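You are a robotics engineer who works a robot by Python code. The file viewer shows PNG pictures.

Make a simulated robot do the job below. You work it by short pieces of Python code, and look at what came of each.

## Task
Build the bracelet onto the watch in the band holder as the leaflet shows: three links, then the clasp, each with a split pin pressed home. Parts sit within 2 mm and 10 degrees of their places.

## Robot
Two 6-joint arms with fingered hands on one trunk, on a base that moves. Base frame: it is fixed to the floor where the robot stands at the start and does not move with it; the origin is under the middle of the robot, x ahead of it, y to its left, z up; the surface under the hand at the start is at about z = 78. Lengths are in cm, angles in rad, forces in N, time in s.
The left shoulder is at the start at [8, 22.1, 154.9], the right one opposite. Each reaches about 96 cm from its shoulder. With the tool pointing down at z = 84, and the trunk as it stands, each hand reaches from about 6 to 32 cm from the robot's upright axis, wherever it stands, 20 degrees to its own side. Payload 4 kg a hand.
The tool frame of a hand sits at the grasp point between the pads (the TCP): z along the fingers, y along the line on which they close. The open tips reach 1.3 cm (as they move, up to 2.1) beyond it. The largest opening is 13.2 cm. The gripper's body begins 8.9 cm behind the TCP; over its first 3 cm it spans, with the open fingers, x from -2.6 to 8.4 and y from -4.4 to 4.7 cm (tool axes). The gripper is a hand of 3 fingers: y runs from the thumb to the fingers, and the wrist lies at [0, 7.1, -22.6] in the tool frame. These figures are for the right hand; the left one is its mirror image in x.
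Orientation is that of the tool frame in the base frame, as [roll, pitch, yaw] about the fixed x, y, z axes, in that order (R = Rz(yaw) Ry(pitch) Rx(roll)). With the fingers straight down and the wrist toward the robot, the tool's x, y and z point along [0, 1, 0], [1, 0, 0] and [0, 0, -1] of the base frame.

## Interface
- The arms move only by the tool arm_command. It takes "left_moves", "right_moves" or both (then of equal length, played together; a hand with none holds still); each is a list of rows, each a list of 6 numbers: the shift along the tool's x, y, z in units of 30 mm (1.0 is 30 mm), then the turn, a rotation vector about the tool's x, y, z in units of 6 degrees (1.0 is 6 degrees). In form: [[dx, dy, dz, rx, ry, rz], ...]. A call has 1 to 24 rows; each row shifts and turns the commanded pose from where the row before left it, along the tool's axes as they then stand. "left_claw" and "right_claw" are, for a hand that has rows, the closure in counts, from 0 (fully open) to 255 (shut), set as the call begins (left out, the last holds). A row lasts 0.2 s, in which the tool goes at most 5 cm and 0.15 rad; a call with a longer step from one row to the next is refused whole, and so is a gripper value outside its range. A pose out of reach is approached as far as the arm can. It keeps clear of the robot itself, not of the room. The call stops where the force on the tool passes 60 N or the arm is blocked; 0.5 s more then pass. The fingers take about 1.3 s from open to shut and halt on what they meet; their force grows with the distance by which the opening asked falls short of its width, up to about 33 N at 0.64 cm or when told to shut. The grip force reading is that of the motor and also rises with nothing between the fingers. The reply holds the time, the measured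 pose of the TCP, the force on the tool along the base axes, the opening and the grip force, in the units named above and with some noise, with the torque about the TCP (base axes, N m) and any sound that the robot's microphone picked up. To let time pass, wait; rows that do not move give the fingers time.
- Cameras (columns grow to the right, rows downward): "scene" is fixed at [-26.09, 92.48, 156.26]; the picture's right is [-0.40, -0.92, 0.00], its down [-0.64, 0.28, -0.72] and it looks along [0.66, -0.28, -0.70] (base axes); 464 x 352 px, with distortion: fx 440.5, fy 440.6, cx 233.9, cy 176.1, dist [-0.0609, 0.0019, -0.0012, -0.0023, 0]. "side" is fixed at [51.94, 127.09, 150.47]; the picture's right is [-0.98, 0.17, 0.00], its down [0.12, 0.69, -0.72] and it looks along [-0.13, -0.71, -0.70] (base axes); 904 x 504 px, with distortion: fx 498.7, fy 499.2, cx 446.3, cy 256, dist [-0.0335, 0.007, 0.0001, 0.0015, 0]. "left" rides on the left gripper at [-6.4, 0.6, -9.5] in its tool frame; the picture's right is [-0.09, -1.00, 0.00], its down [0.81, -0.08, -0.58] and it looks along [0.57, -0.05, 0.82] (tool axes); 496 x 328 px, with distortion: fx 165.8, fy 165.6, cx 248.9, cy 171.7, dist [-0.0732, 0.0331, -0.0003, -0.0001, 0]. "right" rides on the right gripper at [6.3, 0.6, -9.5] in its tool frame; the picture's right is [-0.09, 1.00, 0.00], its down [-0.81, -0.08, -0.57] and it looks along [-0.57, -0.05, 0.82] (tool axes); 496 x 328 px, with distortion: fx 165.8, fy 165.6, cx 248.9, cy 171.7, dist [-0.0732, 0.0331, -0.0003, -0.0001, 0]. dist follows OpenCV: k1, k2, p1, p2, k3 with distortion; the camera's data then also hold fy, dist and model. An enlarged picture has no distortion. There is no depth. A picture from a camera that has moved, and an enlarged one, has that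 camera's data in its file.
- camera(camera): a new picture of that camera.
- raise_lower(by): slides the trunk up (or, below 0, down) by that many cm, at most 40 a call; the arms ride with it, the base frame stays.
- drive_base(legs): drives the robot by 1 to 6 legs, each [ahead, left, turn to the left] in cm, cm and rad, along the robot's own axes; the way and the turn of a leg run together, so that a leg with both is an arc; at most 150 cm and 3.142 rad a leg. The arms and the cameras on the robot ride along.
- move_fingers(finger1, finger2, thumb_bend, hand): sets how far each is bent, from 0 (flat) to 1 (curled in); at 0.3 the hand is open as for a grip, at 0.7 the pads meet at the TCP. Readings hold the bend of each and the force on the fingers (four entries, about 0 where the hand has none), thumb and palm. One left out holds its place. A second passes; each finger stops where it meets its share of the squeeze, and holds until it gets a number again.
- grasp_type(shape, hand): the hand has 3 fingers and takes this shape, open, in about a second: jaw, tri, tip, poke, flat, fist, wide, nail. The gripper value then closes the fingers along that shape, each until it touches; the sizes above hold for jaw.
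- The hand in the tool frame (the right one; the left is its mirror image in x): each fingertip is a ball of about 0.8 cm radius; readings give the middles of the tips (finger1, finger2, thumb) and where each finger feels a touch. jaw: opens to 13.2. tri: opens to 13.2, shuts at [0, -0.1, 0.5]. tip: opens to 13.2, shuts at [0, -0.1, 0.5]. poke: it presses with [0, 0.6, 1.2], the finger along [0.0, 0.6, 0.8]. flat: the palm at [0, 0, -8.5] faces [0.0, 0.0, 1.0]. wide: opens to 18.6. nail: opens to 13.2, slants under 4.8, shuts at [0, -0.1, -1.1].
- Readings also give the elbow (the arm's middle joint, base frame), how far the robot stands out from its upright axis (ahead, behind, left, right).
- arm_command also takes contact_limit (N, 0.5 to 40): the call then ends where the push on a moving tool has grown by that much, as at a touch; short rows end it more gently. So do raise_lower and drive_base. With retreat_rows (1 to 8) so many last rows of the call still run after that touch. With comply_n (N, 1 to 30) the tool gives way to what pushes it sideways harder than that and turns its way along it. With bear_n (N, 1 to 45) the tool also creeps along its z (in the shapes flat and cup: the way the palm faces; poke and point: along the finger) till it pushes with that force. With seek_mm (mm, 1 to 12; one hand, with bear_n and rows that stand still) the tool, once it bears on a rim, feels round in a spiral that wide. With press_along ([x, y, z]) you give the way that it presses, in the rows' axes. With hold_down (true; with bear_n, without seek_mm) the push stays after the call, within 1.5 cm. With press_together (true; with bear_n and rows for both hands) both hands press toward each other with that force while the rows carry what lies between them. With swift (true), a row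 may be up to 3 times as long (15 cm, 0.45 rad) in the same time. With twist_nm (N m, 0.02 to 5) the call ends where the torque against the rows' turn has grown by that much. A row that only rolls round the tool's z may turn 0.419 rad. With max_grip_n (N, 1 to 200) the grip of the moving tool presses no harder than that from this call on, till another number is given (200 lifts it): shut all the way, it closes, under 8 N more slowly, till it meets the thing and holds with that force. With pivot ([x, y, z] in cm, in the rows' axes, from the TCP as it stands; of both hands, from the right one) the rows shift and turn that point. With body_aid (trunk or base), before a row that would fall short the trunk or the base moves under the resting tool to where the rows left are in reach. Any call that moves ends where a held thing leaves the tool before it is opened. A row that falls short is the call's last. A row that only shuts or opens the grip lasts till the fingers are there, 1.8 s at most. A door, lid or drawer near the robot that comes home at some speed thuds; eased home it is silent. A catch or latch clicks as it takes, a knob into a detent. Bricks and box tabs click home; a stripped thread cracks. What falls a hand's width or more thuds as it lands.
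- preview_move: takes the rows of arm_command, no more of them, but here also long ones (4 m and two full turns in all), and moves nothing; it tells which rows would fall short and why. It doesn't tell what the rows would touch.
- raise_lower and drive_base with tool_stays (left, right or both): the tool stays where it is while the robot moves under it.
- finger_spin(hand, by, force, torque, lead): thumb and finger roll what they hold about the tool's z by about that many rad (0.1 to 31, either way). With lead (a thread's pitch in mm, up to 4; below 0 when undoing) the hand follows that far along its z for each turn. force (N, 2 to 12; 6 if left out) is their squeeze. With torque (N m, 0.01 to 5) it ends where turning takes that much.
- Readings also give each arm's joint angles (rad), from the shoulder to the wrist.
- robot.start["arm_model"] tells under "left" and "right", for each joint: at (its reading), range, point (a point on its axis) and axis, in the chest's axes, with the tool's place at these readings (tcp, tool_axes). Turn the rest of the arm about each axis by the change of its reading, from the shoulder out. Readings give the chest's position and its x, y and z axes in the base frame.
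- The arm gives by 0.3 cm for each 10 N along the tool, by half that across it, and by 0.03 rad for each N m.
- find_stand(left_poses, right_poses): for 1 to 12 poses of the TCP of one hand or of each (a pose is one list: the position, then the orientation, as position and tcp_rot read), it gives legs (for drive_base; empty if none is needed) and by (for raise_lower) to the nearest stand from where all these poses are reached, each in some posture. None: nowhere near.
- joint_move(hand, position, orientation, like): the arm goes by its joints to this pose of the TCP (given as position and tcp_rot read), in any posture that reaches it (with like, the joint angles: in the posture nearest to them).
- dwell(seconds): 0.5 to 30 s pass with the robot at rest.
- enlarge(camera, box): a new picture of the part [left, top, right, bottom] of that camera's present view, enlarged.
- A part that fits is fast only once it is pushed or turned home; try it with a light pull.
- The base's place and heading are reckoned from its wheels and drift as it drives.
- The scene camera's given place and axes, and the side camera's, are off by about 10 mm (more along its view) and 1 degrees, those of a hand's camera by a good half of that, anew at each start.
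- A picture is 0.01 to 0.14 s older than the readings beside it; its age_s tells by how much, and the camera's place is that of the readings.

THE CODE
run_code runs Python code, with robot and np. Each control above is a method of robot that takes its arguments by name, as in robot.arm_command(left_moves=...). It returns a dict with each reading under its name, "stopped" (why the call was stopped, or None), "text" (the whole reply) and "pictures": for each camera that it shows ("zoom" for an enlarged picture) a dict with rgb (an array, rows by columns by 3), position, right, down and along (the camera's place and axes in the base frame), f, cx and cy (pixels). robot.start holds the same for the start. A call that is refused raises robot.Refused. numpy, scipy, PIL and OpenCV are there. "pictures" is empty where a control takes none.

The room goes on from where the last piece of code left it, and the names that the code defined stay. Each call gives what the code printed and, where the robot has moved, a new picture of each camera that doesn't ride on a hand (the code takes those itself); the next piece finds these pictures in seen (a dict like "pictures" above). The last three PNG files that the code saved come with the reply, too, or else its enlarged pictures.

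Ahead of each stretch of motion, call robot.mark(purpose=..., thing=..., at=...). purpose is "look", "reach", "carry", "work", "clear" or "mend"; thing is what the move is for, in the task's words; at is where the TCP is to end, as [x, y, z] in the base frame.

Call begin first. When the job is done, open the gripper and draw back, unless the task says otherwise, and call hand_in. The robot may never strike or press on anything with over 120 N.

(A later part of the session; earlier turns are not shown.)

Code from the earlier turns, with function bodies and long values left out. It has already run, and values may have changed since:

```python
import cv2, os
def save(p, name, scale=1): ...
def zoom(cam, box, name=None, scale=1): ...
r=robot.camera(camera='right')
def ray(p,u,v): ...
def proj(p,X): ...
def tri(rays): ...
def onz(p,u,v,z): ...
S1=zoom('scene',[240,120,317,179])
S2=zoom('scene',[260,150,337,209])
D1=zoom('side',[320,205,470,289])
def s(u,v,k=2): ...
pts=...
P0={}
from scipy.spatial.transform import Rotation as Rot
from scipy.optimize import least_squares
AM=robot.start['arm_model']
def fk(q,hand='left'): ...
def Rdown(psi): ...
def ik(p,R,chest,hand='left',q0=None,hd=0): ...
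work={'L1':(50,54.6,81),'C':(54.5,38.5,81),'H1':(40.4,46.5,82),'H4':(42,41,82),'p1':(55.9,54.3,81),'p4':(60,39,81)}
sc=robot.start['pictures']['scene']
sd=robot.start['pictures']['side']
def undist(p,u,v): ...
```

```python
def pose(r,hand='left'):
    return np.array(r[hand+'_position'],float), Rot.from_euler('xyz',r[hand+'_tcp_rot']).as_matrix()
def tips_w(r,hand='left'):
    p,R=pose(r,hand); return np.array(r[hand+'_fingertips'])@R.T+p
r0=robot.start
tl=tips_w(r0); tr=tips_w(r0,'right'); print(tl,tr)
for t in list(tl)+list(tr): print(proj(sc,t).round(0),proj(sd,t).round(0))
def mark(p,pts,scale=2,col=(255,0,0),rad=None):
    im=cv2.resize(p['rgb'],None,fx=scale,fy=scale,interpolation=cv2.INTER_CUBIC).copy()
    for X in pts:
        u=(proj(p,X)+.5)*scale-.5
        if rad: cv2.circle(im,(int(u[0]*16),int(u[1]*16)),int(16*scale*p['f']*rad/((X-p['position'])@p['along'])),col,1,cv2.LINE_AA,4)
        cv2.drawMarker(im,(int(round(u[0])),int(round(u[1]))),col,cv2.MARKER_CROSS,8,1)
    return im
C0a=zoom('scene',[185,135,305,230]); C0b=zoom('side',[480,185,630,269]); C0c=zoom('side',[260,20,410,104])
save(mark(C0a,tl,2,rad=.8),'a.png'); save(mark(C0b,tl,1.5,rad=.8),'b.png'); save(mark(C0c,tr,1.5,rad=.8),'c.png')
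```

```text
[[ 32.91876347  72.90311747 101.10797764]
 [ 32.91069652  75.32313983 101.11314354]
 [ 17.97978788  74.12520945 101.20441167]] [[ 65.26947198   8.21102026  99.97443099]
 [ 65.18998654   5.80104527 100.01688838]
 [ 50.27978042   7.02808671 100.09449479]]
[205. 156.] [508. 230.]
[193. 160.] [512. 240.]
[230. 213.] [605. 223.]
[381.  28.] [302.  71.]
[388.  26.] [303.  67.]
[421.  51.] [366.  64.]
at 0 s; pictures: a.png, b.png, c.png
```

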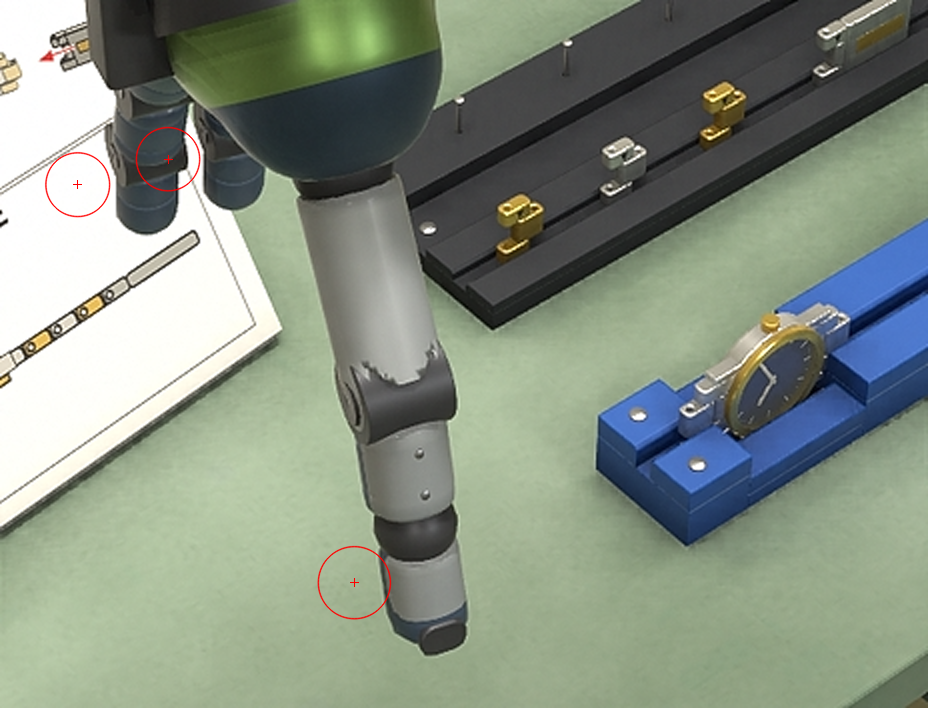

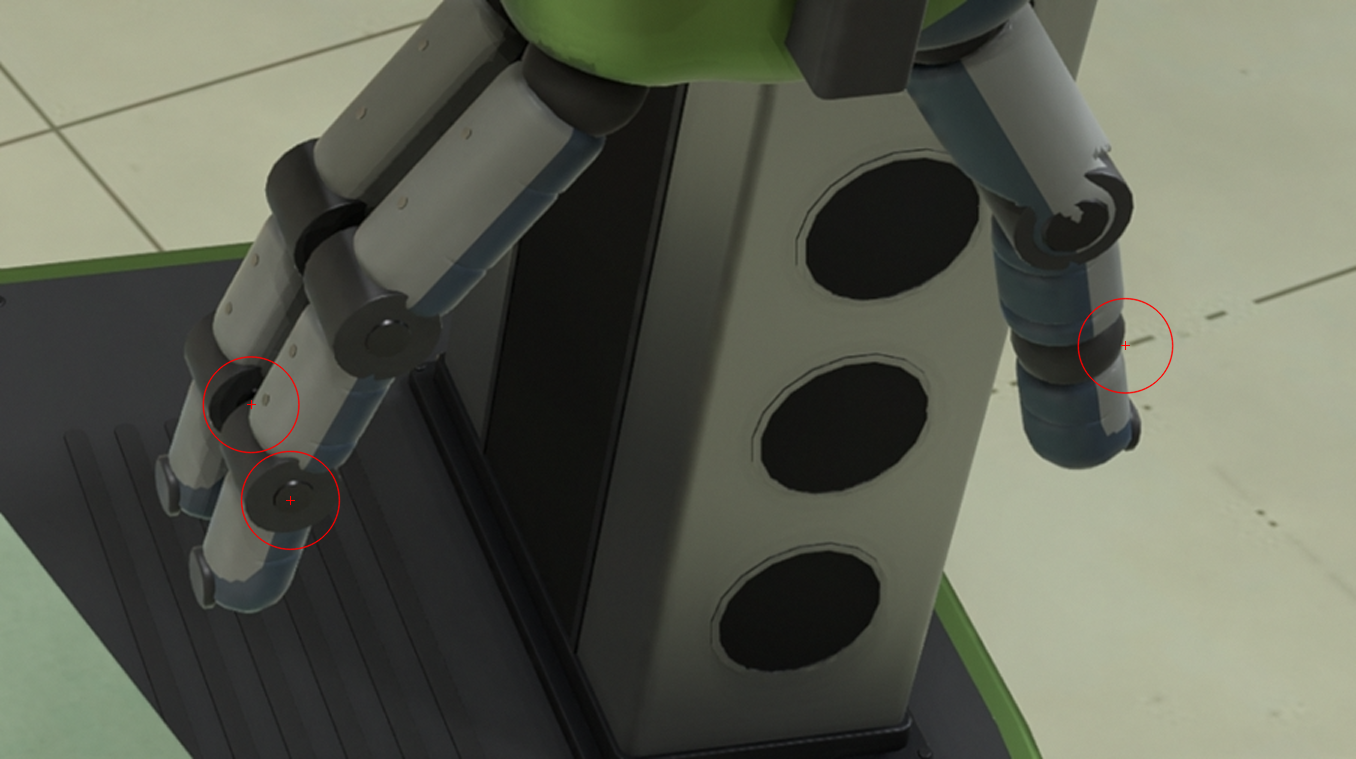

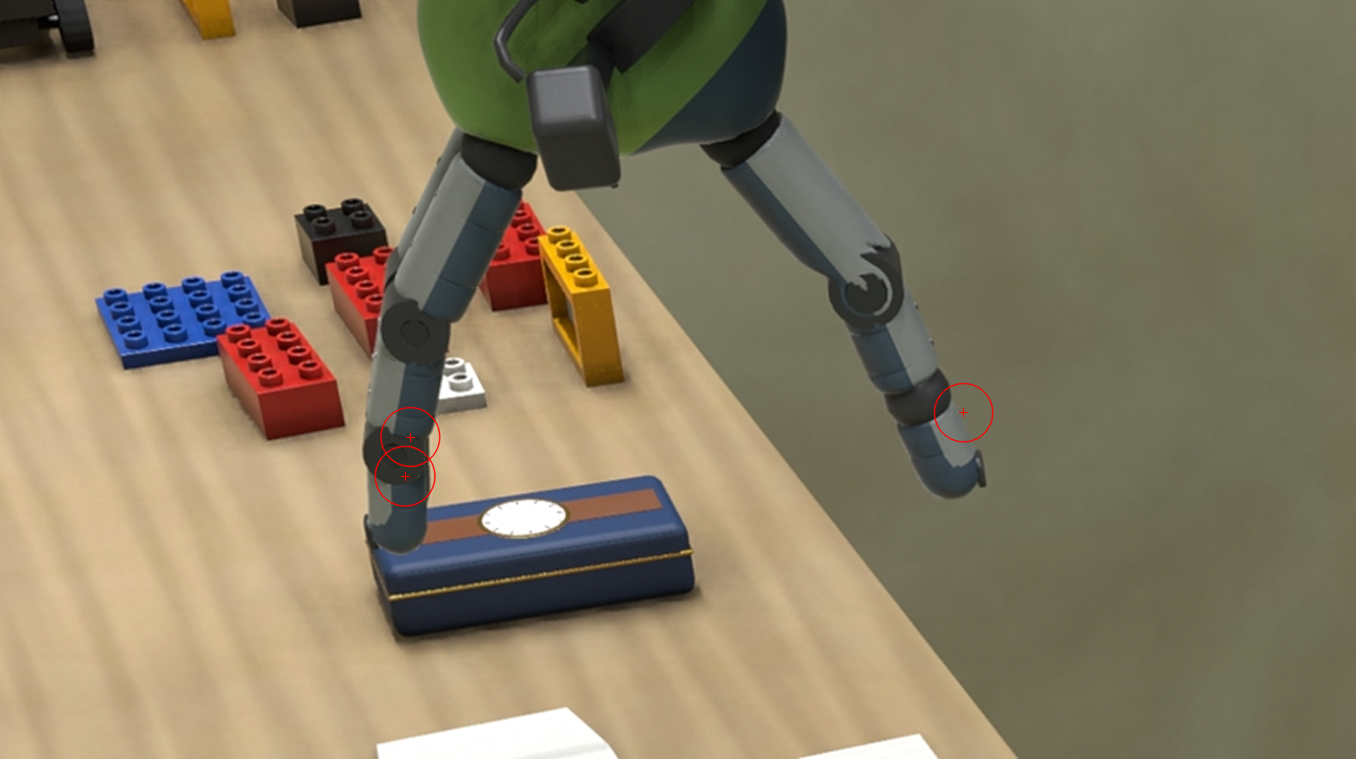

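```python
def axes(p): return np.array([p['right'],p['down'],p['along']],float).T
CORR={'scene':np.zeros(6),'side':np.zeros(6),'left':np.zeros(6)}
def corr(p,cam,c=None):
    c=CORR[cam] if c is None else c
    A=axes(p); U,_,Vt=np.linalg.svd(A); A=U@Vt
    q=dict(p); q['position']=p['position']+A@c[:3]; B=A@Rot.from_rotvec(c[3:]).as_matrix()
    q['right'],q['down'],q['along']=B.T; return q
OBS=[] # cam,pic,uv,name or xyz,sigma px
for k,(S,a,b) in pts.items():
    OBS.append(('scene',S,s(*a),k,.7)); OBS.append(('side',D1,s(*b,1.5),k,.7))
for X,uv in zip(tl,[(234,179),(147,203),(430,615)]): OBS.append(('scene',C0a,s(*uv),X,2))
for X,uv in zip(tl,[(209,473),(248,565),(1079,420)]): OBS.append(('side',C0b,s(*uv,1.5),X,3))
for X,uv in zip([tr[0],tr[2]],[(398,523),(949,470)]): OBS.append(('side',C0c,s(*uv,1.5),X,3))
PT=dict(P0)
def BA(extra=None,verbose=True):
    global PT
    names=sorted({o[3] for o in OBS if isinstance(o[3],str)}); cams=list(CORR)
    x0=np.r_[np.concatenate([CORR[c] for c in cams]),np.concatenate([PT[n] for n in names])]
    def un(x):
        return {c:x[6*i:6*i+6] for i,c in enumerate(cams)},{n:x[6*len(cams)+3*i:6*len(cams)+3*i+3] for i,n in enumerate(names)}
    def f(x):
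        C,P=un(x); res=[]; cache={}
        for cam,p,uv,n,sg in OBS:
            if id(p) not in cache: cache[id(p)]=corr(p,cam,C[cam])
            res+=list((proj(cache[id(p)],P[n] if isinstance(n,str) else n)-uv)/sg)
        for c in cams:
            k=.6 if c=='left' else 1
            res+=list(C[c][:3]/(k*np.array([.8,.8,1.5])))+list(C[c][3:]/(k*.017))
        if extra: res+=list(extra(P))
        return np.array(res)
    r=least_squares(f,x0,loss='soft_l1',f_scale=2,x_scale='jac'); C,P=un(r.x); CORR.update(C); PT.update(P)
    if verbose:
        print('cost',r.cost,len(r.fun)); 
        for c in cams: print(c,C[c][:3].round(2),np.degrees(C[c][3:]).round(2))
    return r
def level(P):
    o=[]
    for g in (['pin1','pin2','pin3','pin4'],['hs1','hs2','hs3','hs4'],['L1hole','L2hole','L3hole','Chole'],['tscrA','tscrB']):
        z=np.array([P[n][2] for n in g]); o+=list((z-z.mean())/.02)
    for a in ('L1','L2','L3','C'): o+=list((P[a+'hole']-P[a+'low'])[:2]/.04)
    return o
r=BA(level)
for k in PT: print(k,PT[k].round(2))
print(r.fun[-18-22-16:-18-22].round(1))
sc2=corr(sc,'scene'); sd2=corr(sd,'side')
print('leaflet top right',tri([ray(sc2,*undist(sc,172,66)),ray(sd2,*undist(sd,297,237))]))
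print('table corner',tri([ray(sc2,*undist(sc,404,155)),ray(sd2,*undist(sd,417,165))]))
print('leaflet bottom right', onz(sc2,*undist(sc,221,180),PT['hcorner_tbl'][2]),'bottom left',onz(sc2,*undist(sc,73,283),PT['hcorner_tbl'][2]))
```

```text
cost 9.231867882653667 140
scene [-1.11 -0.44  0.71] [ 0.1  -0.45 -0.2 ]
side [ 0.24 -0.22 -0.37] [ 0.59  0.32 -0.61]
left [-0. -0.  0.] [-0. -0. -0.]
pin1 [54.73 56.84 81.23]
pin2 [56.07 52.02 81.22]
pin3 [57.43 47.18 81.22]
pin4 [58.76 42.38 81.23]
tscrA [51.36 59.45 78.91]
tscrB [57.29 38.25 78.92]
L1hole [48.9  57.63 81.28]
L2hole [50.16 53.1  81.27]
L3hole [51.43 48.57 81.27]
Chole [52.89 43.28 81.27]
L1low [48.92 57.64 79.43]
L2low [50.18 53.1  79.45]
L3low [51.44 48.56 79.44]
Clow [52.9  43.28 79.47]
hs1 [38.96 57.59 80.7 ]
hs2 [36.26 56.82 80.71]
hs3 [44.33 38.32 80.7 ]
hs4 [41.62 37.56 80.71]
crown [38.76 53.19 83.41]
wholeL [37.84 56.36 81.5 ]
hcorner_tbl [35.21 57.56 78.25]
[ 0.6  0.4 -0.4  0.7 -0.3 -1.   0.2 -0.6 -0.1  0.3 -0.1  0.3 -0.7  0.2
  0.7 -0.5]
leaflet top right (array([ 62.97046151,  71.63531622, 104.28517075]), [0.07498916490989492, 0.07498916490986945])
table corner (array([39.27796291, 15.99770158, 77.609188  ]), [0.19432634058491507, 0.19432634058489917])
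leaflet bottom right [49.0083428  65.77450727 78.24730417] bottom left [ 32.92990651 104.77015912  78.24730417]
at 0 s; pictures: none, as the robot has not moved
```

```python
PSI=15.55
eD=np.array([np.cos(np.radians(PSI)),np.sin(np.radians(PSI)),0]); eL=np.array([-eD[1],eD[0],0]); eZ=np.array([0,0,1.])
BF=np.array([eD,eL,eZ])
for k in PT: print(k,(BF@PT[k]).round(2))
work={'L1':(49.1,57,81),'L2':(50.3,52.5,81),'C':(53.4,41.5,81),'H1':(39.7,49.5,82),'H4':(41.3,44,82),'p1':(54.7,56.8,81),'p4':(58.8,42.4,81)}
for cz in (150,147,145,142):
    out=[]
    for k,p in work.items():
        q,e,mar=ik(p,Rdown(PSI+180),np.array([.39,.35,cz]),q0=[.5,.8,0,1.2,.3,-.9,2.6])
        out.append(f"{k}:{'X' if e>.1 else round(mar,2)}")
    print(cz,out)
ch=np.array(r0['chest position'])
qT,e,mar=ik((48.5,57,101),Rdown(PSI+180),ch,q0=[.5,.8,0,1.2,.3,-.9,2.6]); print(qT.round(2),e,mar)
qS=np.array(r0['left_joint angles'])
A_=np.array([49.0,65.8,78.2]);B_=np.array([63,71.6,104.3]); Cc=np.array([32.9,104.8,78.2])
G=np.array([A_+a*(B_-A_)+b*(Cc-A_) for a in np.linspace(0,1,30) for b in np.linspace(0,1,40)])
hp=np.array([[0,8.2,.5],[0,-8.4,.5],[-8.4,0,-9],[0,7.1,-22.6],[0,0,-10]])
for t in np.linspace(0,1,11):
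    p,R=fk(qS+(qT-qS)*t); W=hp@R.T+p+ch
    print(round(t,1),(p+ch).round(1),R[:,2].round(2),[round(float(np.linalg.norm(G-w,axis=1).min()),1) for w in W], W[:,2].min().round(1))
print('2nd leaflet',onz(sd2,*undist(sd,258,172),78),onz(sd2,*undist(sd,180,191),78))
```

```text
pin1 [67.96 40.09 81.23]
pin2 [67.96 35.08 81.22]
pin3 [67.97 30.06 81.22]
pin4 [67.97 25.07 81.23]
tscrA [65.42 43.5  78.91]
tscrB [65.44 21.49 78.92]
L1hole [62.56 42.41 81.28]
L2hole [62.56 37.71 81.27]
L3hole [62.57 33.01 81.27]
Chole [62.56 27.52 81.27]
L1low [62.58 42.41 79.43]
L2low [62.58 37.7  79.45]
L3low [62.58 32.99 79.44]
Clow [62.57 27.52 79.47]
hs1 [52.97 45.04 80.7 ]
hs2 [50.16 45.02 80.71]
hs3 [52.98 25.03 80.7 ]
hs4 [50.16 25.03 80.71]
crown [51.6  40.85 83.41]
wholeL [51.57 44.15 81.5 ]
hcorner_tbl [49.35 46.02 78.25]
150 ['L1:0.61', 'L2:0.47', 'C:0.1', 'H1:0.57', 'H4:0.38', 'p1:0.57', 'p4:0.07']
147 ['L1:0.55', 'L2:0.42', 'C:0.08', 'H1:0.52', 'H4:0.35', 'p1:0.49', 'p4:0.04']
145 ['L1:0.51', 'L2:0.39', 'C:0.06', 'H1:0.5', 'H4:0.33', 'p1:0.45', 'p4:0.03']
142 ['L1:0.47', 'L2:0.36', 'C:0.05', 'H1:0.46', 'H4:0.3', 'p1:0.4', 'p4:0.02']
[ 0.78  0.25  0.    1.54  0.34 -1.18  2.61] 8.043249631186684e-14 0.39422628045377506
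0.0 [ 25.2  73.9 102. ] [ 0.  0. -1.] [21.5, 34.7, 35.6, 34.3, 33.3] 101.5
0.1 [ 29.2  76.7 101.6] [ 0.1   0.27 -0.96] [17.5, 30.1, 29.9, 33.6, 30.5] 99.8
0.2 [ 32.4  78.9 102.2] [ 0.15  0.49 -0.86] [15.6, 25.9, 24.7, 33.0, 28.2] 98.7
0.3 [ 34.8  80.  103.3] [ 0.14  0.67 -0.73] [15.8, 22.2, 20.5, 32.6, 26.3] 98.1
0.4 [ 36.3  80.  104.3] [ 0.06  0.77 -0.63] [17.5, 19.0, 17.6, 32.2, 24.8] 97.8
0.5 [ 37.2  78.9 104.7] [-0.06  0.81 -0.59] [20.0, 16.3, 16.2, 32.0, 23.6] 97.6
0.6 [ 38.   76.5 104.3] [-0.17  0.77 -0.62] [22.3, 13.9, 15.9, 31.9, 22.6] 97.6
0.7 [ 39.2  72.9 103.2] [-0.25  0.66 -0.71] [23.7, 11.8, 16.5, 31.9, 21.8] 97.7
0.8 [ 41.3  68.3 101.8] [-0.25  0.48 -0.84] [23.8, 9.9, 17.3, 32.1, 20.9] 98.1
0.9 [ 44.5  62.9 100.8] [-0.17  0.25 -0.95] [22.9, 9.2, 18.0, 32.5, 20.6] 99.0
1.0 [ 48.5  57.  101. ] [-0.  0. -1.] [22.6, 11.6, 18.4, 33.2, 21.3] 100.5
2nd leaflet [80.36497616 12.92667741 78.        ] [98.67079174 18.27705165 78.        ]
at 0 s; pictures: none, as the robot has not moved
```

```python
def rd(r,hand='left'):
    p,R=pose(r,hand)
    print('t',r['clock'],'stop',r['stopped'],'bench',(BF@p).round(2),'rot',r[hand+'_tcp_rot'],'F',r[hand+'_ft_force'],'w',r[hand+'_width'],'g',r[hand+'_grip_force'])
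    print('  tips',r[hand+'_fingertips'],'ff',r[hand+'_finger forces'],'q',r[hand+'_joint angles'])
LH0=[zoom('left',b) for b in ([90,110,190,190],[305,140,405,220])]
R0=Rdown(PSI+180)
robot.mark(purpose='reach',thing='first gold link',at=[48.5,57,93])
r=robot.grasp_type(shape='tip',hand='left'); rd(r)
r=robot.joint_move(hand='left',position=[48.5,57,101],orientation=list(Rot.from_matrix(R0).as_euler('xyz')),like=list(map(float,qT))); rd(r)
r=robot.raise_lower(by=-8); rd(r); print(r['text'])
pc=robot.camera(camera='left'); save(pc['pictures']['left'],'a.png',2)
```

```text
t 0.9 stop None bench [ 44.29  64.57 101.46] rot [-3.14, 0.002, 1.57] F [0.2, -0.5, 0.6] w 13.2 g 0.0
  tips [[-1.19, 7.43, 0.48], [1.23, 7.42, 0.47], [0.02, -7.51, 0.39]] ff [0.0, 0.1, 0.0, 0.0, 0.1, 0.0] q [1.134, 0.545, 0.0, 1.122, -0.668, -1.922, -1.29]
t 6.6 stop None bench [ 61.9   42.01 100.93] rot [3.141, 0.003, -1.299] F [0.7, 0.0, 0.7] w 13.2 g 0.0
  tips [[-1.19, 7.43, 0.48], [1.23, 7.42, 0.47], [0.02, -7.51, 0.39]] ff [0.0, 0.1, 0.1, 0.1, 0.0, 0.1] q [0.778, 0.241, 0.0, 1.567, 0.34, -1.196, 2.609]
t 8.1 stop None bench [61.97 41.95 92.98] rot [3.141, 0.003, -1.299] F [-0.6, 0.0, 0.8] w 13.2 g 0.0
  tips [[-1.19, 7.43, 0.48], [1.23, 7.42, 0.47], [0.02, -7.51, 0.39]] ff [0.0, 0.0, 0.0, 0.1, 0.0, 0.0] q [0.777, 0.241, 0.0, 1.571, 0.34, -1.197, 2.611]
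clock: 8.1
left_position: [48.45, 57.03, 92.98]
left_tcp_rot: [3.141, 0.003, -1.299]
left_ft_force: [-0.6, 0.0, 0.8]
left_wrist_torque: [-0.01, -0.01, 0.0]
left_width: 13.2
left_grip_force: 0.0
left_shape: tip
left_bend: [0.3, 0.3, 0.3]
left_finger forces: [0.0, 0.0, 0.0, 0.1, 0.0, 0.0]
left_fingertips: [[-1.19, 7.43, 0.48], [1.23, 7.42, 0.47], [0.02, -7.51, 0.39]]
left_joint angles: [0.777, 0.241, 0.0, 1.571, 0.34, -1.197, 2.611]
left_elbow: [17.13, 30.94, 111.35]
right_position: [57.82, 7.05, 92.47]
right_tcp_rot: [-3.141, 0.001, 1.571]
right_ft_force: [0.3, 0.1, 0.0]
right_wrist_torque: [0.02, 0.0, -0.02]
right_width: 13.19
right_grip_force: 0.0
right_shape: jaw
right_bend: [0.3, 0.3, 0.3]
right_finger forces: [0.0, 0.0, 0.0, 0.1, 0.1, 0.0]
right_fingertips: [[1.16, 7.44, 0.49], [-1.25, 7.36, 0.45], [-0.02, -7.55, 0.38]]
right_joint angles: [-0.475, 0.84, 0.0, 0.565, 0.332, -2.023, 0.524]
right_elbow: [35.21, -8.21, 124.63]
trunk travel left (down, up): [-72.1, 11.9]
robot x, y, heading: [0.21, 0.05, -0.0]
stands out: [71.4, 29.0, 65.7, 31.5]
chest position: [0.44, 0.17, 146.7]
chest axes: [[1.0, 0.0, -0.003], [0.0, 1.0, -0.0017], [0.003, 0.0017, 1.0]]
at 8 s; pictures: scene, side, a.png
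```

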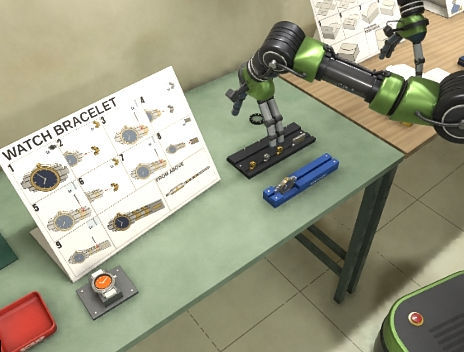

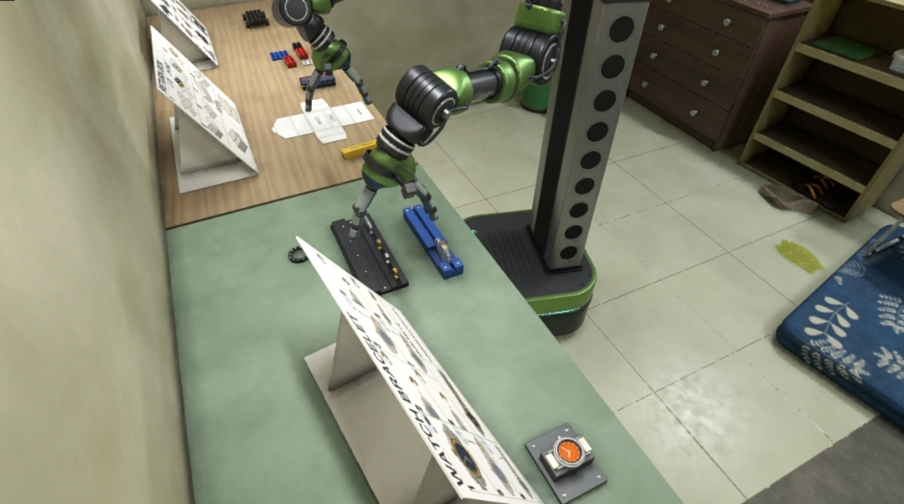

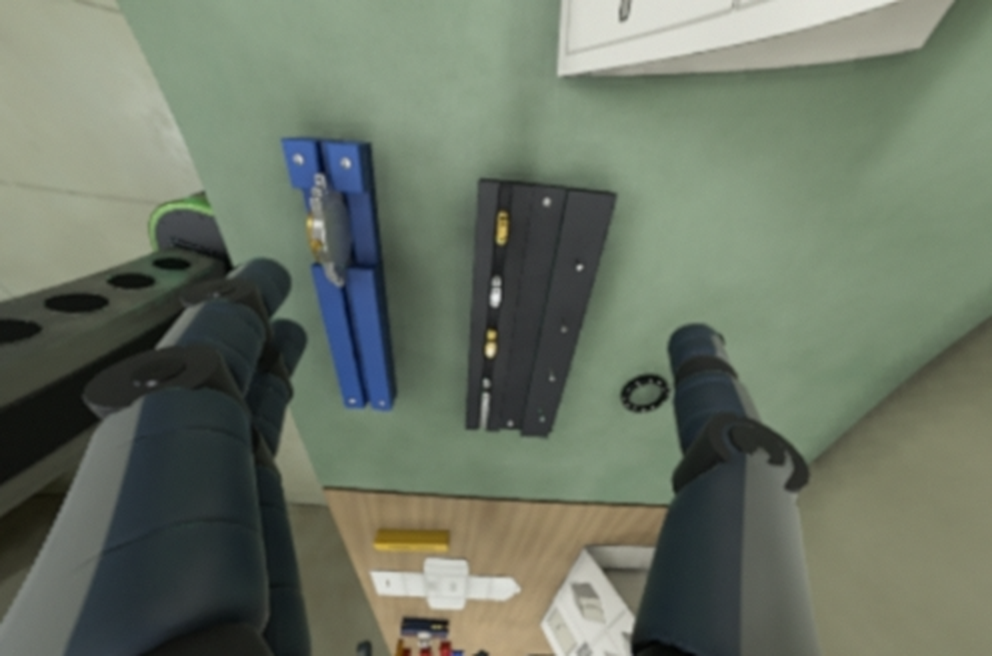

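```python
r1=r
def grid(p,scale,step=50):
    return cv2.resize(p['rgb'],None,fx=scale,fy=scale,interpolation=cv2.INTER_CUBIC)
def zat(cam,X,w,ref=None):
    # zoom around a world point, w px wide
    base=ref if ref is not None else (robot.camera(camera=cam)['pictures'][cam])
    H,W=base['rgb'].shape[:2]; c=corr(base,cam)
    d=np.array(X)-c['position']; x=np.array([d@c['right'],d@c['down']])/(d@c['along']); r2=x@x; k=base['dist']
    x=x*(1+k[0]*r2+k[1]*r2*r2); u=base['cx']+base['f']*x[0]; v=base['cy']+base['f']*x[1]; h=w*H/W
    u=np.clip(u,w/2,W-w/2); v=np.clip(v,h/2,H-h/2)
    return zoom(cam,[float(u-w/2),float(v-h/2),float(u+w/2),float(v+h/2)])
V1a=zoom('left',[200,85,350,185]); V1b=zoom('left',[105,60,225,140]); V1c=zoom('left',[160,145,290,230])
for V,n in ((V1a,'a.png'),(V1b,'b.png'),(V1c,'c.png')):
    print(V['f']); save(mark(corr(V,'left'),list(PT.values()),2.5),n)
```

```text
519.2
637.5
616.4
at 8 s; pictures: a.png, b.png, c.png
```

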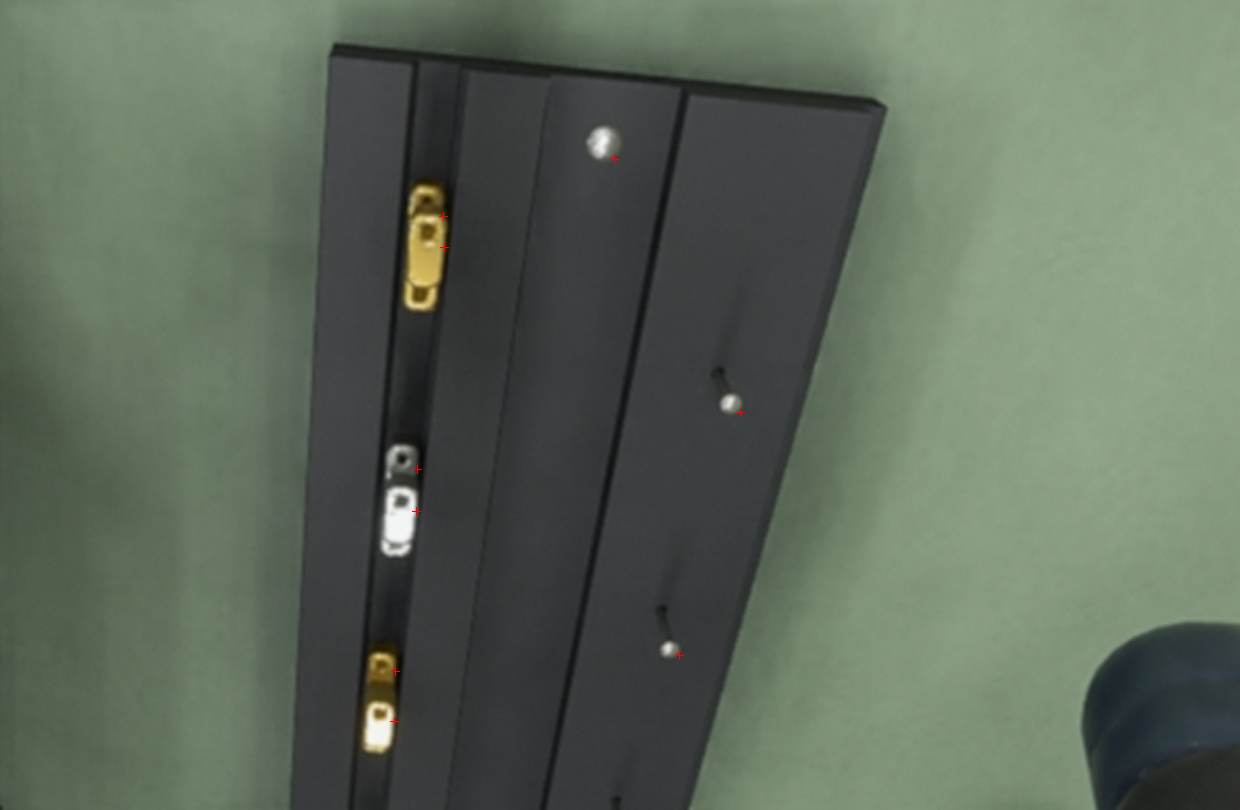

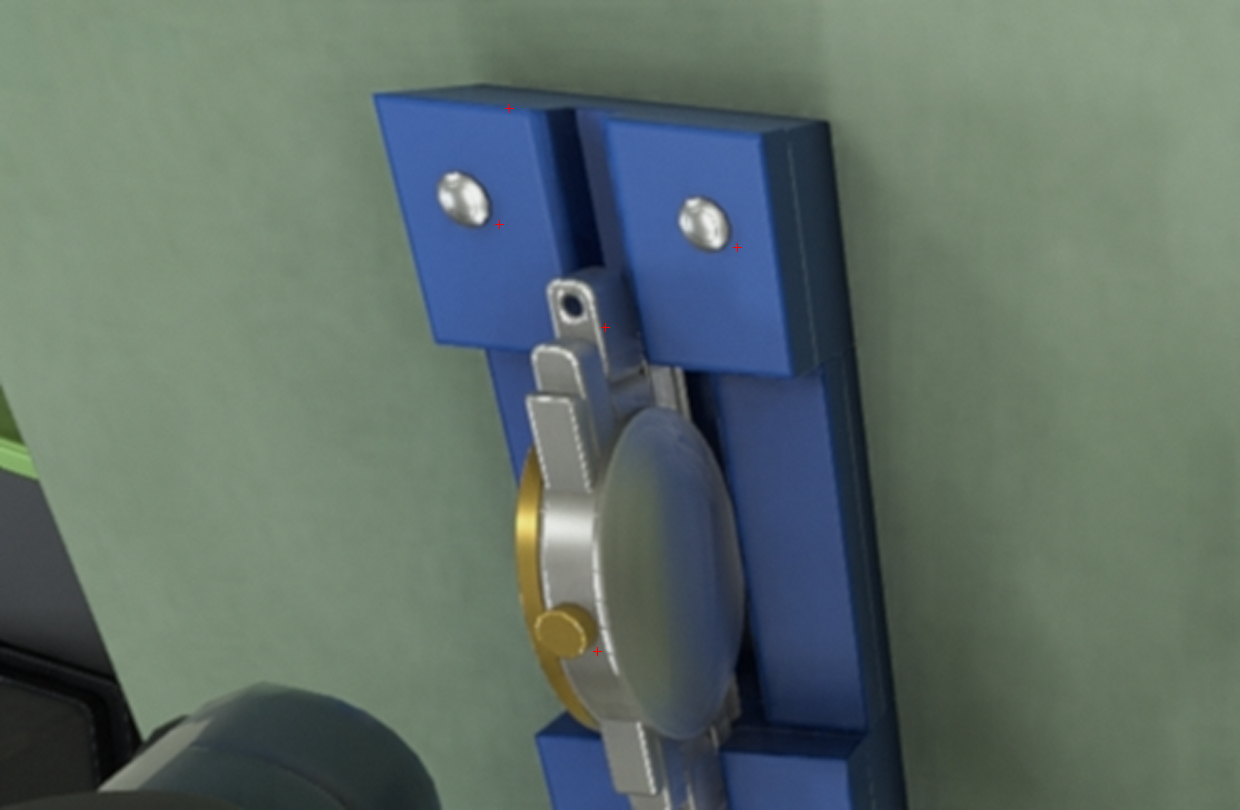

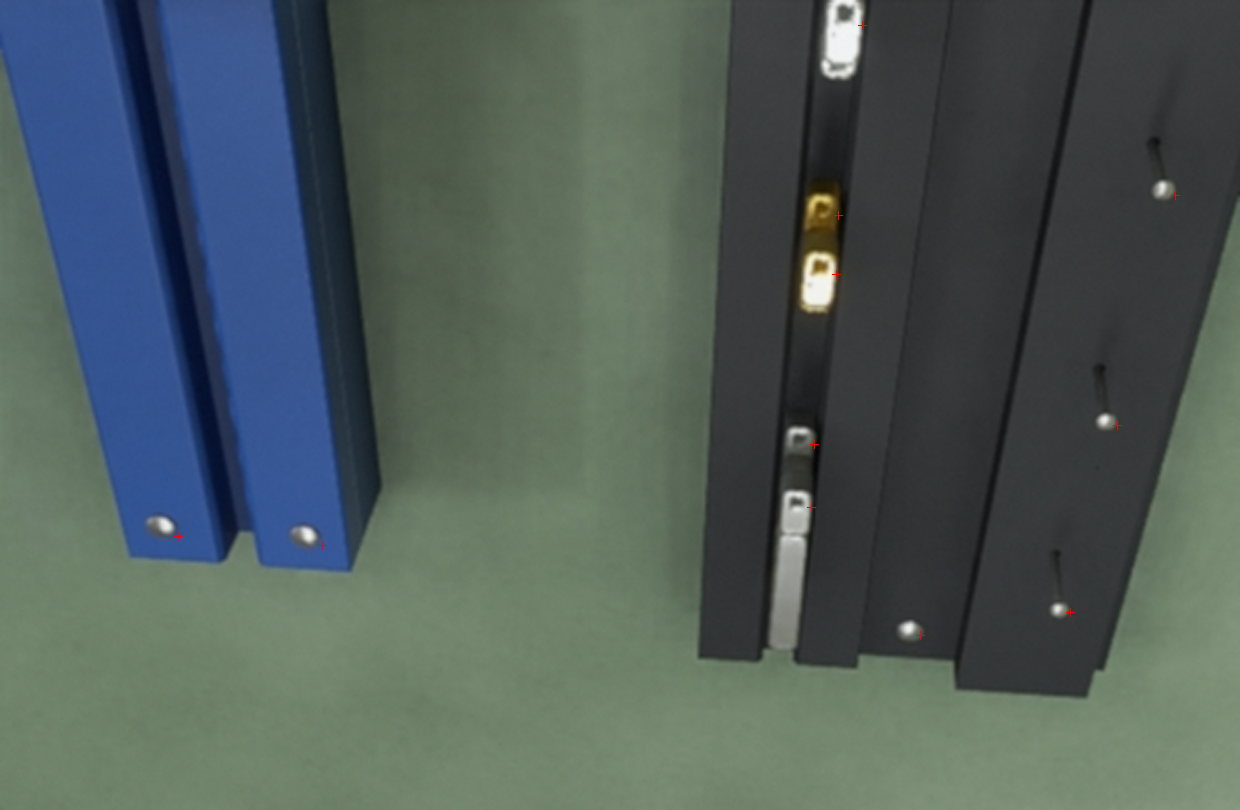

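```python
def add(cam,V,d,sc_=2.5,sg=.8):
    for k,uv in d.items(): OBS.append((cam,V,s(*uv,sc_),k,sg))
add('left',V1a,{'tscrA':(603,143),'L1hole':(427,232),'L1low':(426,201),'L2hole':(401,501),'L2low':(402,459),'L3hole':(379,713),'L3low':(381,664),'pin1':(730,403),'pin2':(669,649)})
add('left',V1b,{'hs2':(464,198),'hs1':(705,224),'wholeL':(572,304),'crown':(561,632)})
add('left',V1c,{'hs4':(160,526),'hs3':(304,536),'Chole':(797,503),'Clow':(800,438),'pin3':(1106,421),'pin4':(1059,609),'tscrB':(909,630)})
r=BA(level)
for k in PT: print(k,(BF@PT[k]).round(2))
t1=tips_w(r1)
F1a=zat('scene',t1.mean(0),90,sc); F1b=zat('side',t1.mean(0),150,sd); F1c=zoom('left',[60,100,420,230])
save(mark(corr(F1a,'scene'),t1,2.5,rad=.8),'a.png'); save(mark(corr(F1b,'side'),t1,1.5,rad=.8),'b.png'); save(mark(corr(F1c,'left'),t1,2.5,rad=.8),'c.png')
```

```text
cost 13.150545456387086 180
scene [-0.88 -0.31  0.67] [ 0.2  -0.61 -0.13]
side [ 0.28 -0.33 -0.43] [ 0.51  0.29 -0.56]
left [0.48 0.06 0.22] [-0.12 -0.31 -0.22]
pin1 [68.02 40.15 81.31]
pin2 [68.02 35.16 81.31]
pin3 [68.03 30.14 81.31]
pin4 [68.03 25.17 81.31]
tscrA [65.48 43.58 78.99]
tscrB [65.5 21.6 79. ]
L1hole [62.61 42.48 81.35]
L2hole [62.61 37.78 81.34]
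L3hole [62.62 33.09 81.34]
Chole [62.62 27.6  81.34]
L1low [62.63 42.48 79.5 ]
L2low [62.63 37.77 79.52]
L3low [62.63 33.08 79.51]
Clow [62.63 27.6  79.54]
hs1 [53.02 45.08 80.74]
hs2 [50.21 45.08 80.75]
hs3 [53.03 25.11 80.74]
hs4 [50.22 25.11 80.75]
crown [51.64 40.9  83.44]
wholeL [51.62 44.19 81.53]
hcorner_tbl [49.41 46.07 78.28]
at 8 s; pictures: a.png, b.png, c.png
```

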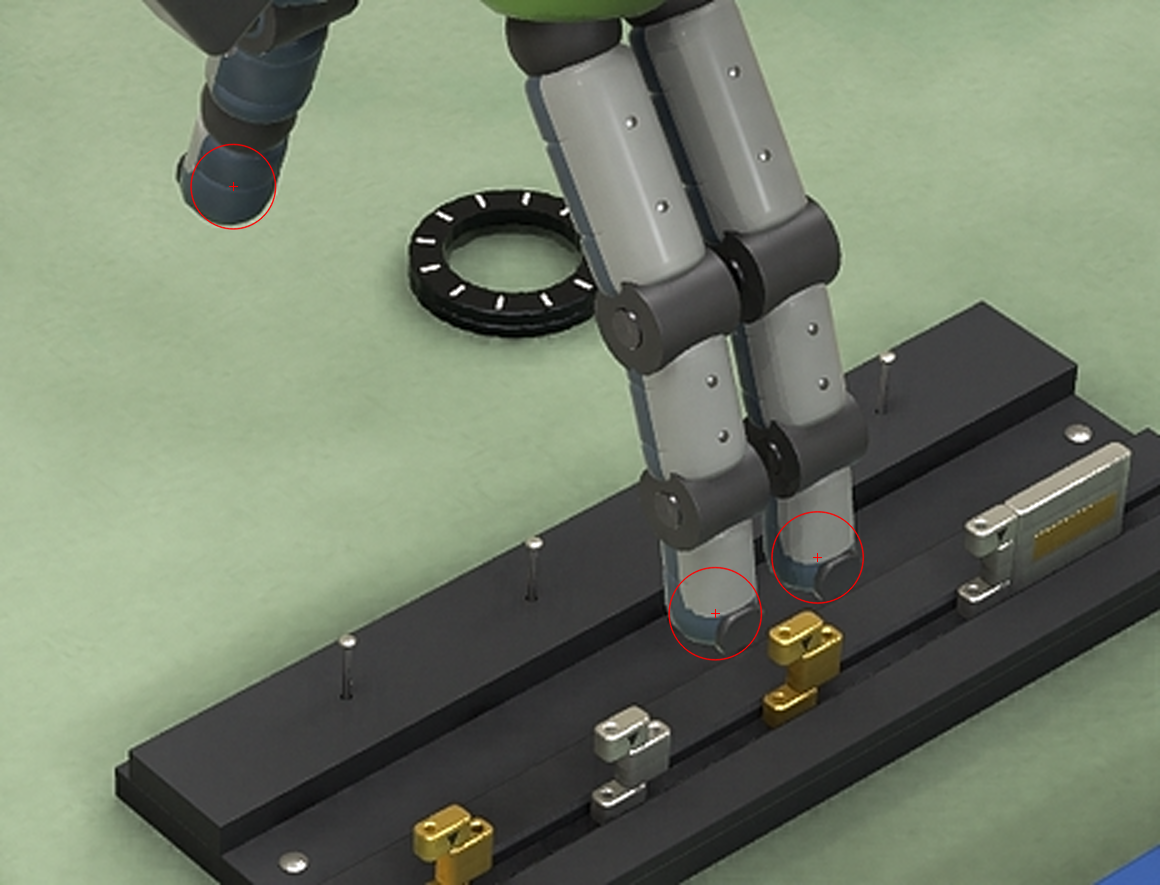

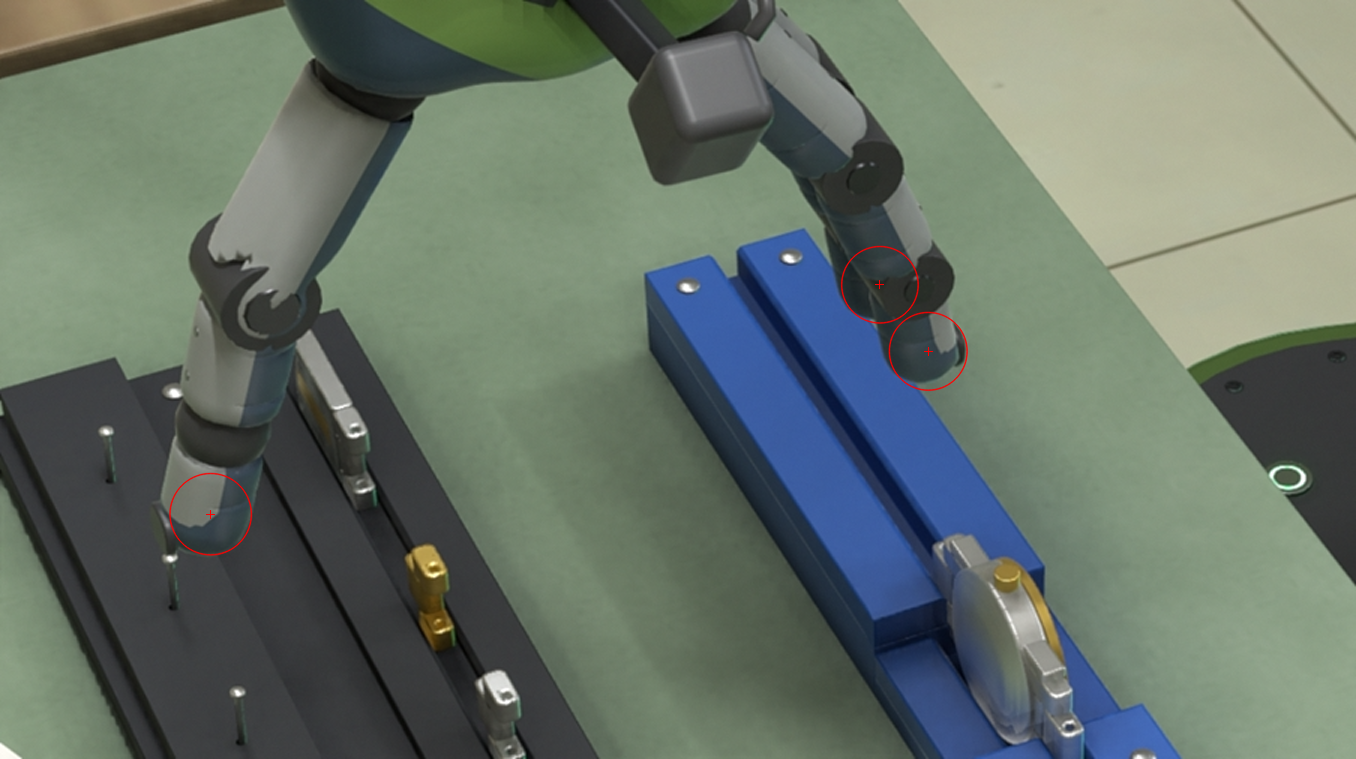

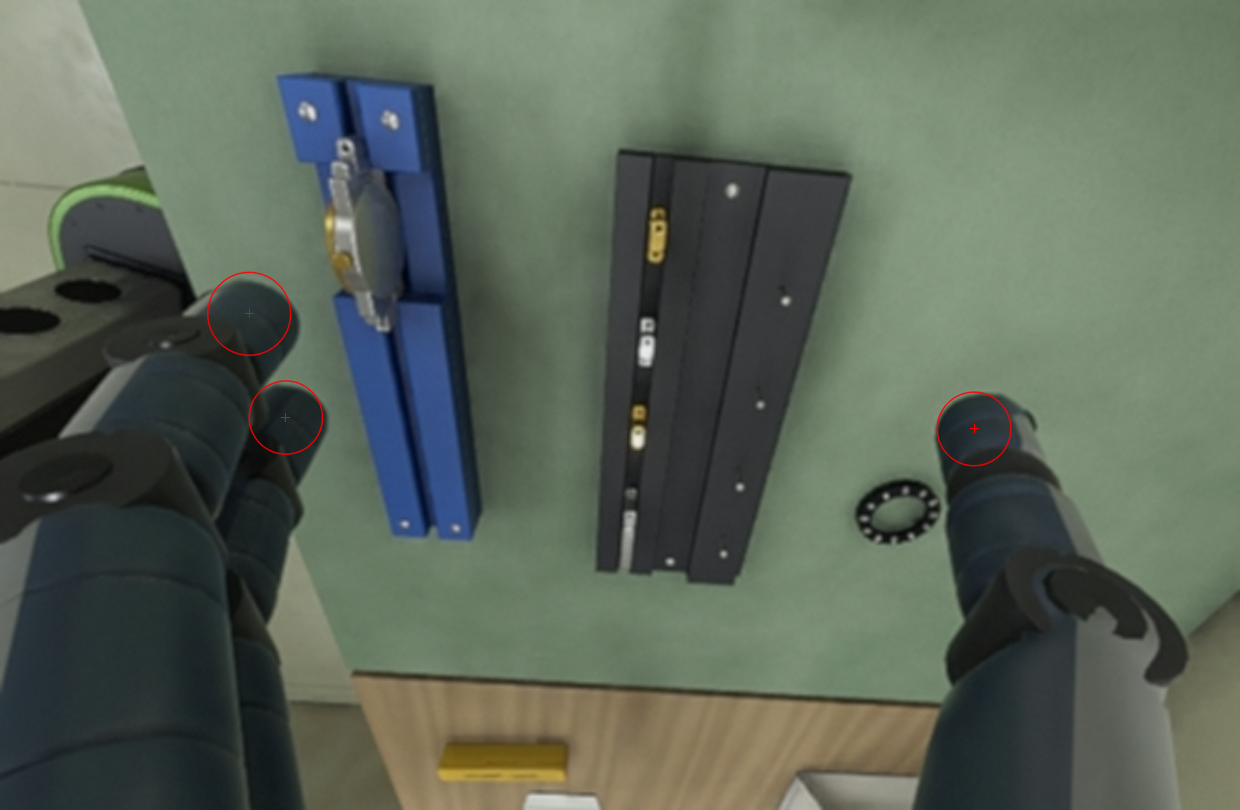

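```python
add('scene',F1a,{},2.5)
for X,uv in zip(t1,[(711,608),(813,553),(230,184)]): OBS.append(('scene',F1a,s(*uv,2.5),X,1.5))
for X,uv in zip([t1[0],t1[2]],[(922,345),(207,511)]): OBS.append(('side',F1b,s(*uv,1.5),X,2.5))
r=BA(level)
def W(d,l,z): return d*eD+l*eL+z*eZ
def B(X): return BF@np.asarray(X,float)
def rect(p,cam,o,ex,ey,rx,ry,ppc=150,step=.5,lines=True):
    c=corr(p,cam); xs=np.arange(rx[0],rx[1],np.sign(rx[1]-rx[0])/ppc); ys=np.arange(ry[0],ry[1],np.sign(ry[1]-ry[0])/ppc)
    X=o+xs[None,:,None]*ex+ys[:,None,None]*ey-c['position']; z=X@c['along']
    u=c['cx']+c['f']*(X@c['right'])/z; v=c['cy']+c['f']*(X@c['down'])/z
    im=cv2.remap(p['rgb'],u.astype('f4'),v.astype('f4'),cv2.INTER_CUBIC)
    ov=im.copy()
    for a in np.arange(np.ceil(min(rx)/step)*step,max(rx),step):
        i=int(round(abs(a-rx[0])*ppc)); cv2.line(ov,(i,0),(i,len(ys)),(255,0,0),1); cv2.putText(im,f'{a:.1f}',(i+2,12),0,.4,(255,255,0),1); cv2.putText(ov,f'{a:.1f}',(i+2,12),0,.4,(255,255,0),1)
    for a in np.arange(np.ceil(min(ry)/step)*step,max(ry),step):
        i=int(round(abs(a-ry[0])*ppc)); cv2.line(ov,(0,i),(len(xs),i),(255,0,0),1); cv2.putText(im,f'{a:.1f}',(2,i-2),0,.4,(255,255,0),1); cv2.putText(ov,f'{a:.1f}',(2,i-2),0,.4,(255,255,0),1)
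    return cv2.addWeighted(im,.6,ov,.4,0) if lines else im
for k in ('L1hole','L2hole','wholeL','crown','hs1','hs2','pin1','Chole'): print(k,B(PT[k]).round(2))
dT=B(PT['L1hole'])[0]; dH=B(PT['wholeL'])[0]
save(rect(S1,'scene',W(dT-.3,0,0),eL,eZ,(44,36),(82.5,78)),'a.png')
save(rect(S2,'scene',W(dH-.3,0,0),eL,eZ,(45,36),(84,79),140),'b.png')
save(rect(V1a,'left',W(0,0,B(PT['L1hole'])[2]),eL,eD,(44,36),(64,61)),'c.png')
```

```text
cost 15.4778310692102 190
scene [-0.98 -0.47  0.58] [ 0.07 -0.53 -0.17]
side [ 0.2  -0.19 -0.38] [ 0.59  0.37 -0.63]
left [0.44 0.03 0.29] [-0.13 -0.42 -0.28]
L1hole [62.53 42.45 81.26]
L2hole [62.53 37.74 81.25]
wholeL [51.54 44.16 81.46]
crown [51.57 40.87 83.38]
hs1 [52.94 45.05 80.67]
hs2 [50.13 45.05 80.68]
pin1 [67.94 40.12 81.21]
Chole [62.53 27.55 81.25]
at 8 s; pictures: a.png, b.png, c.png
```

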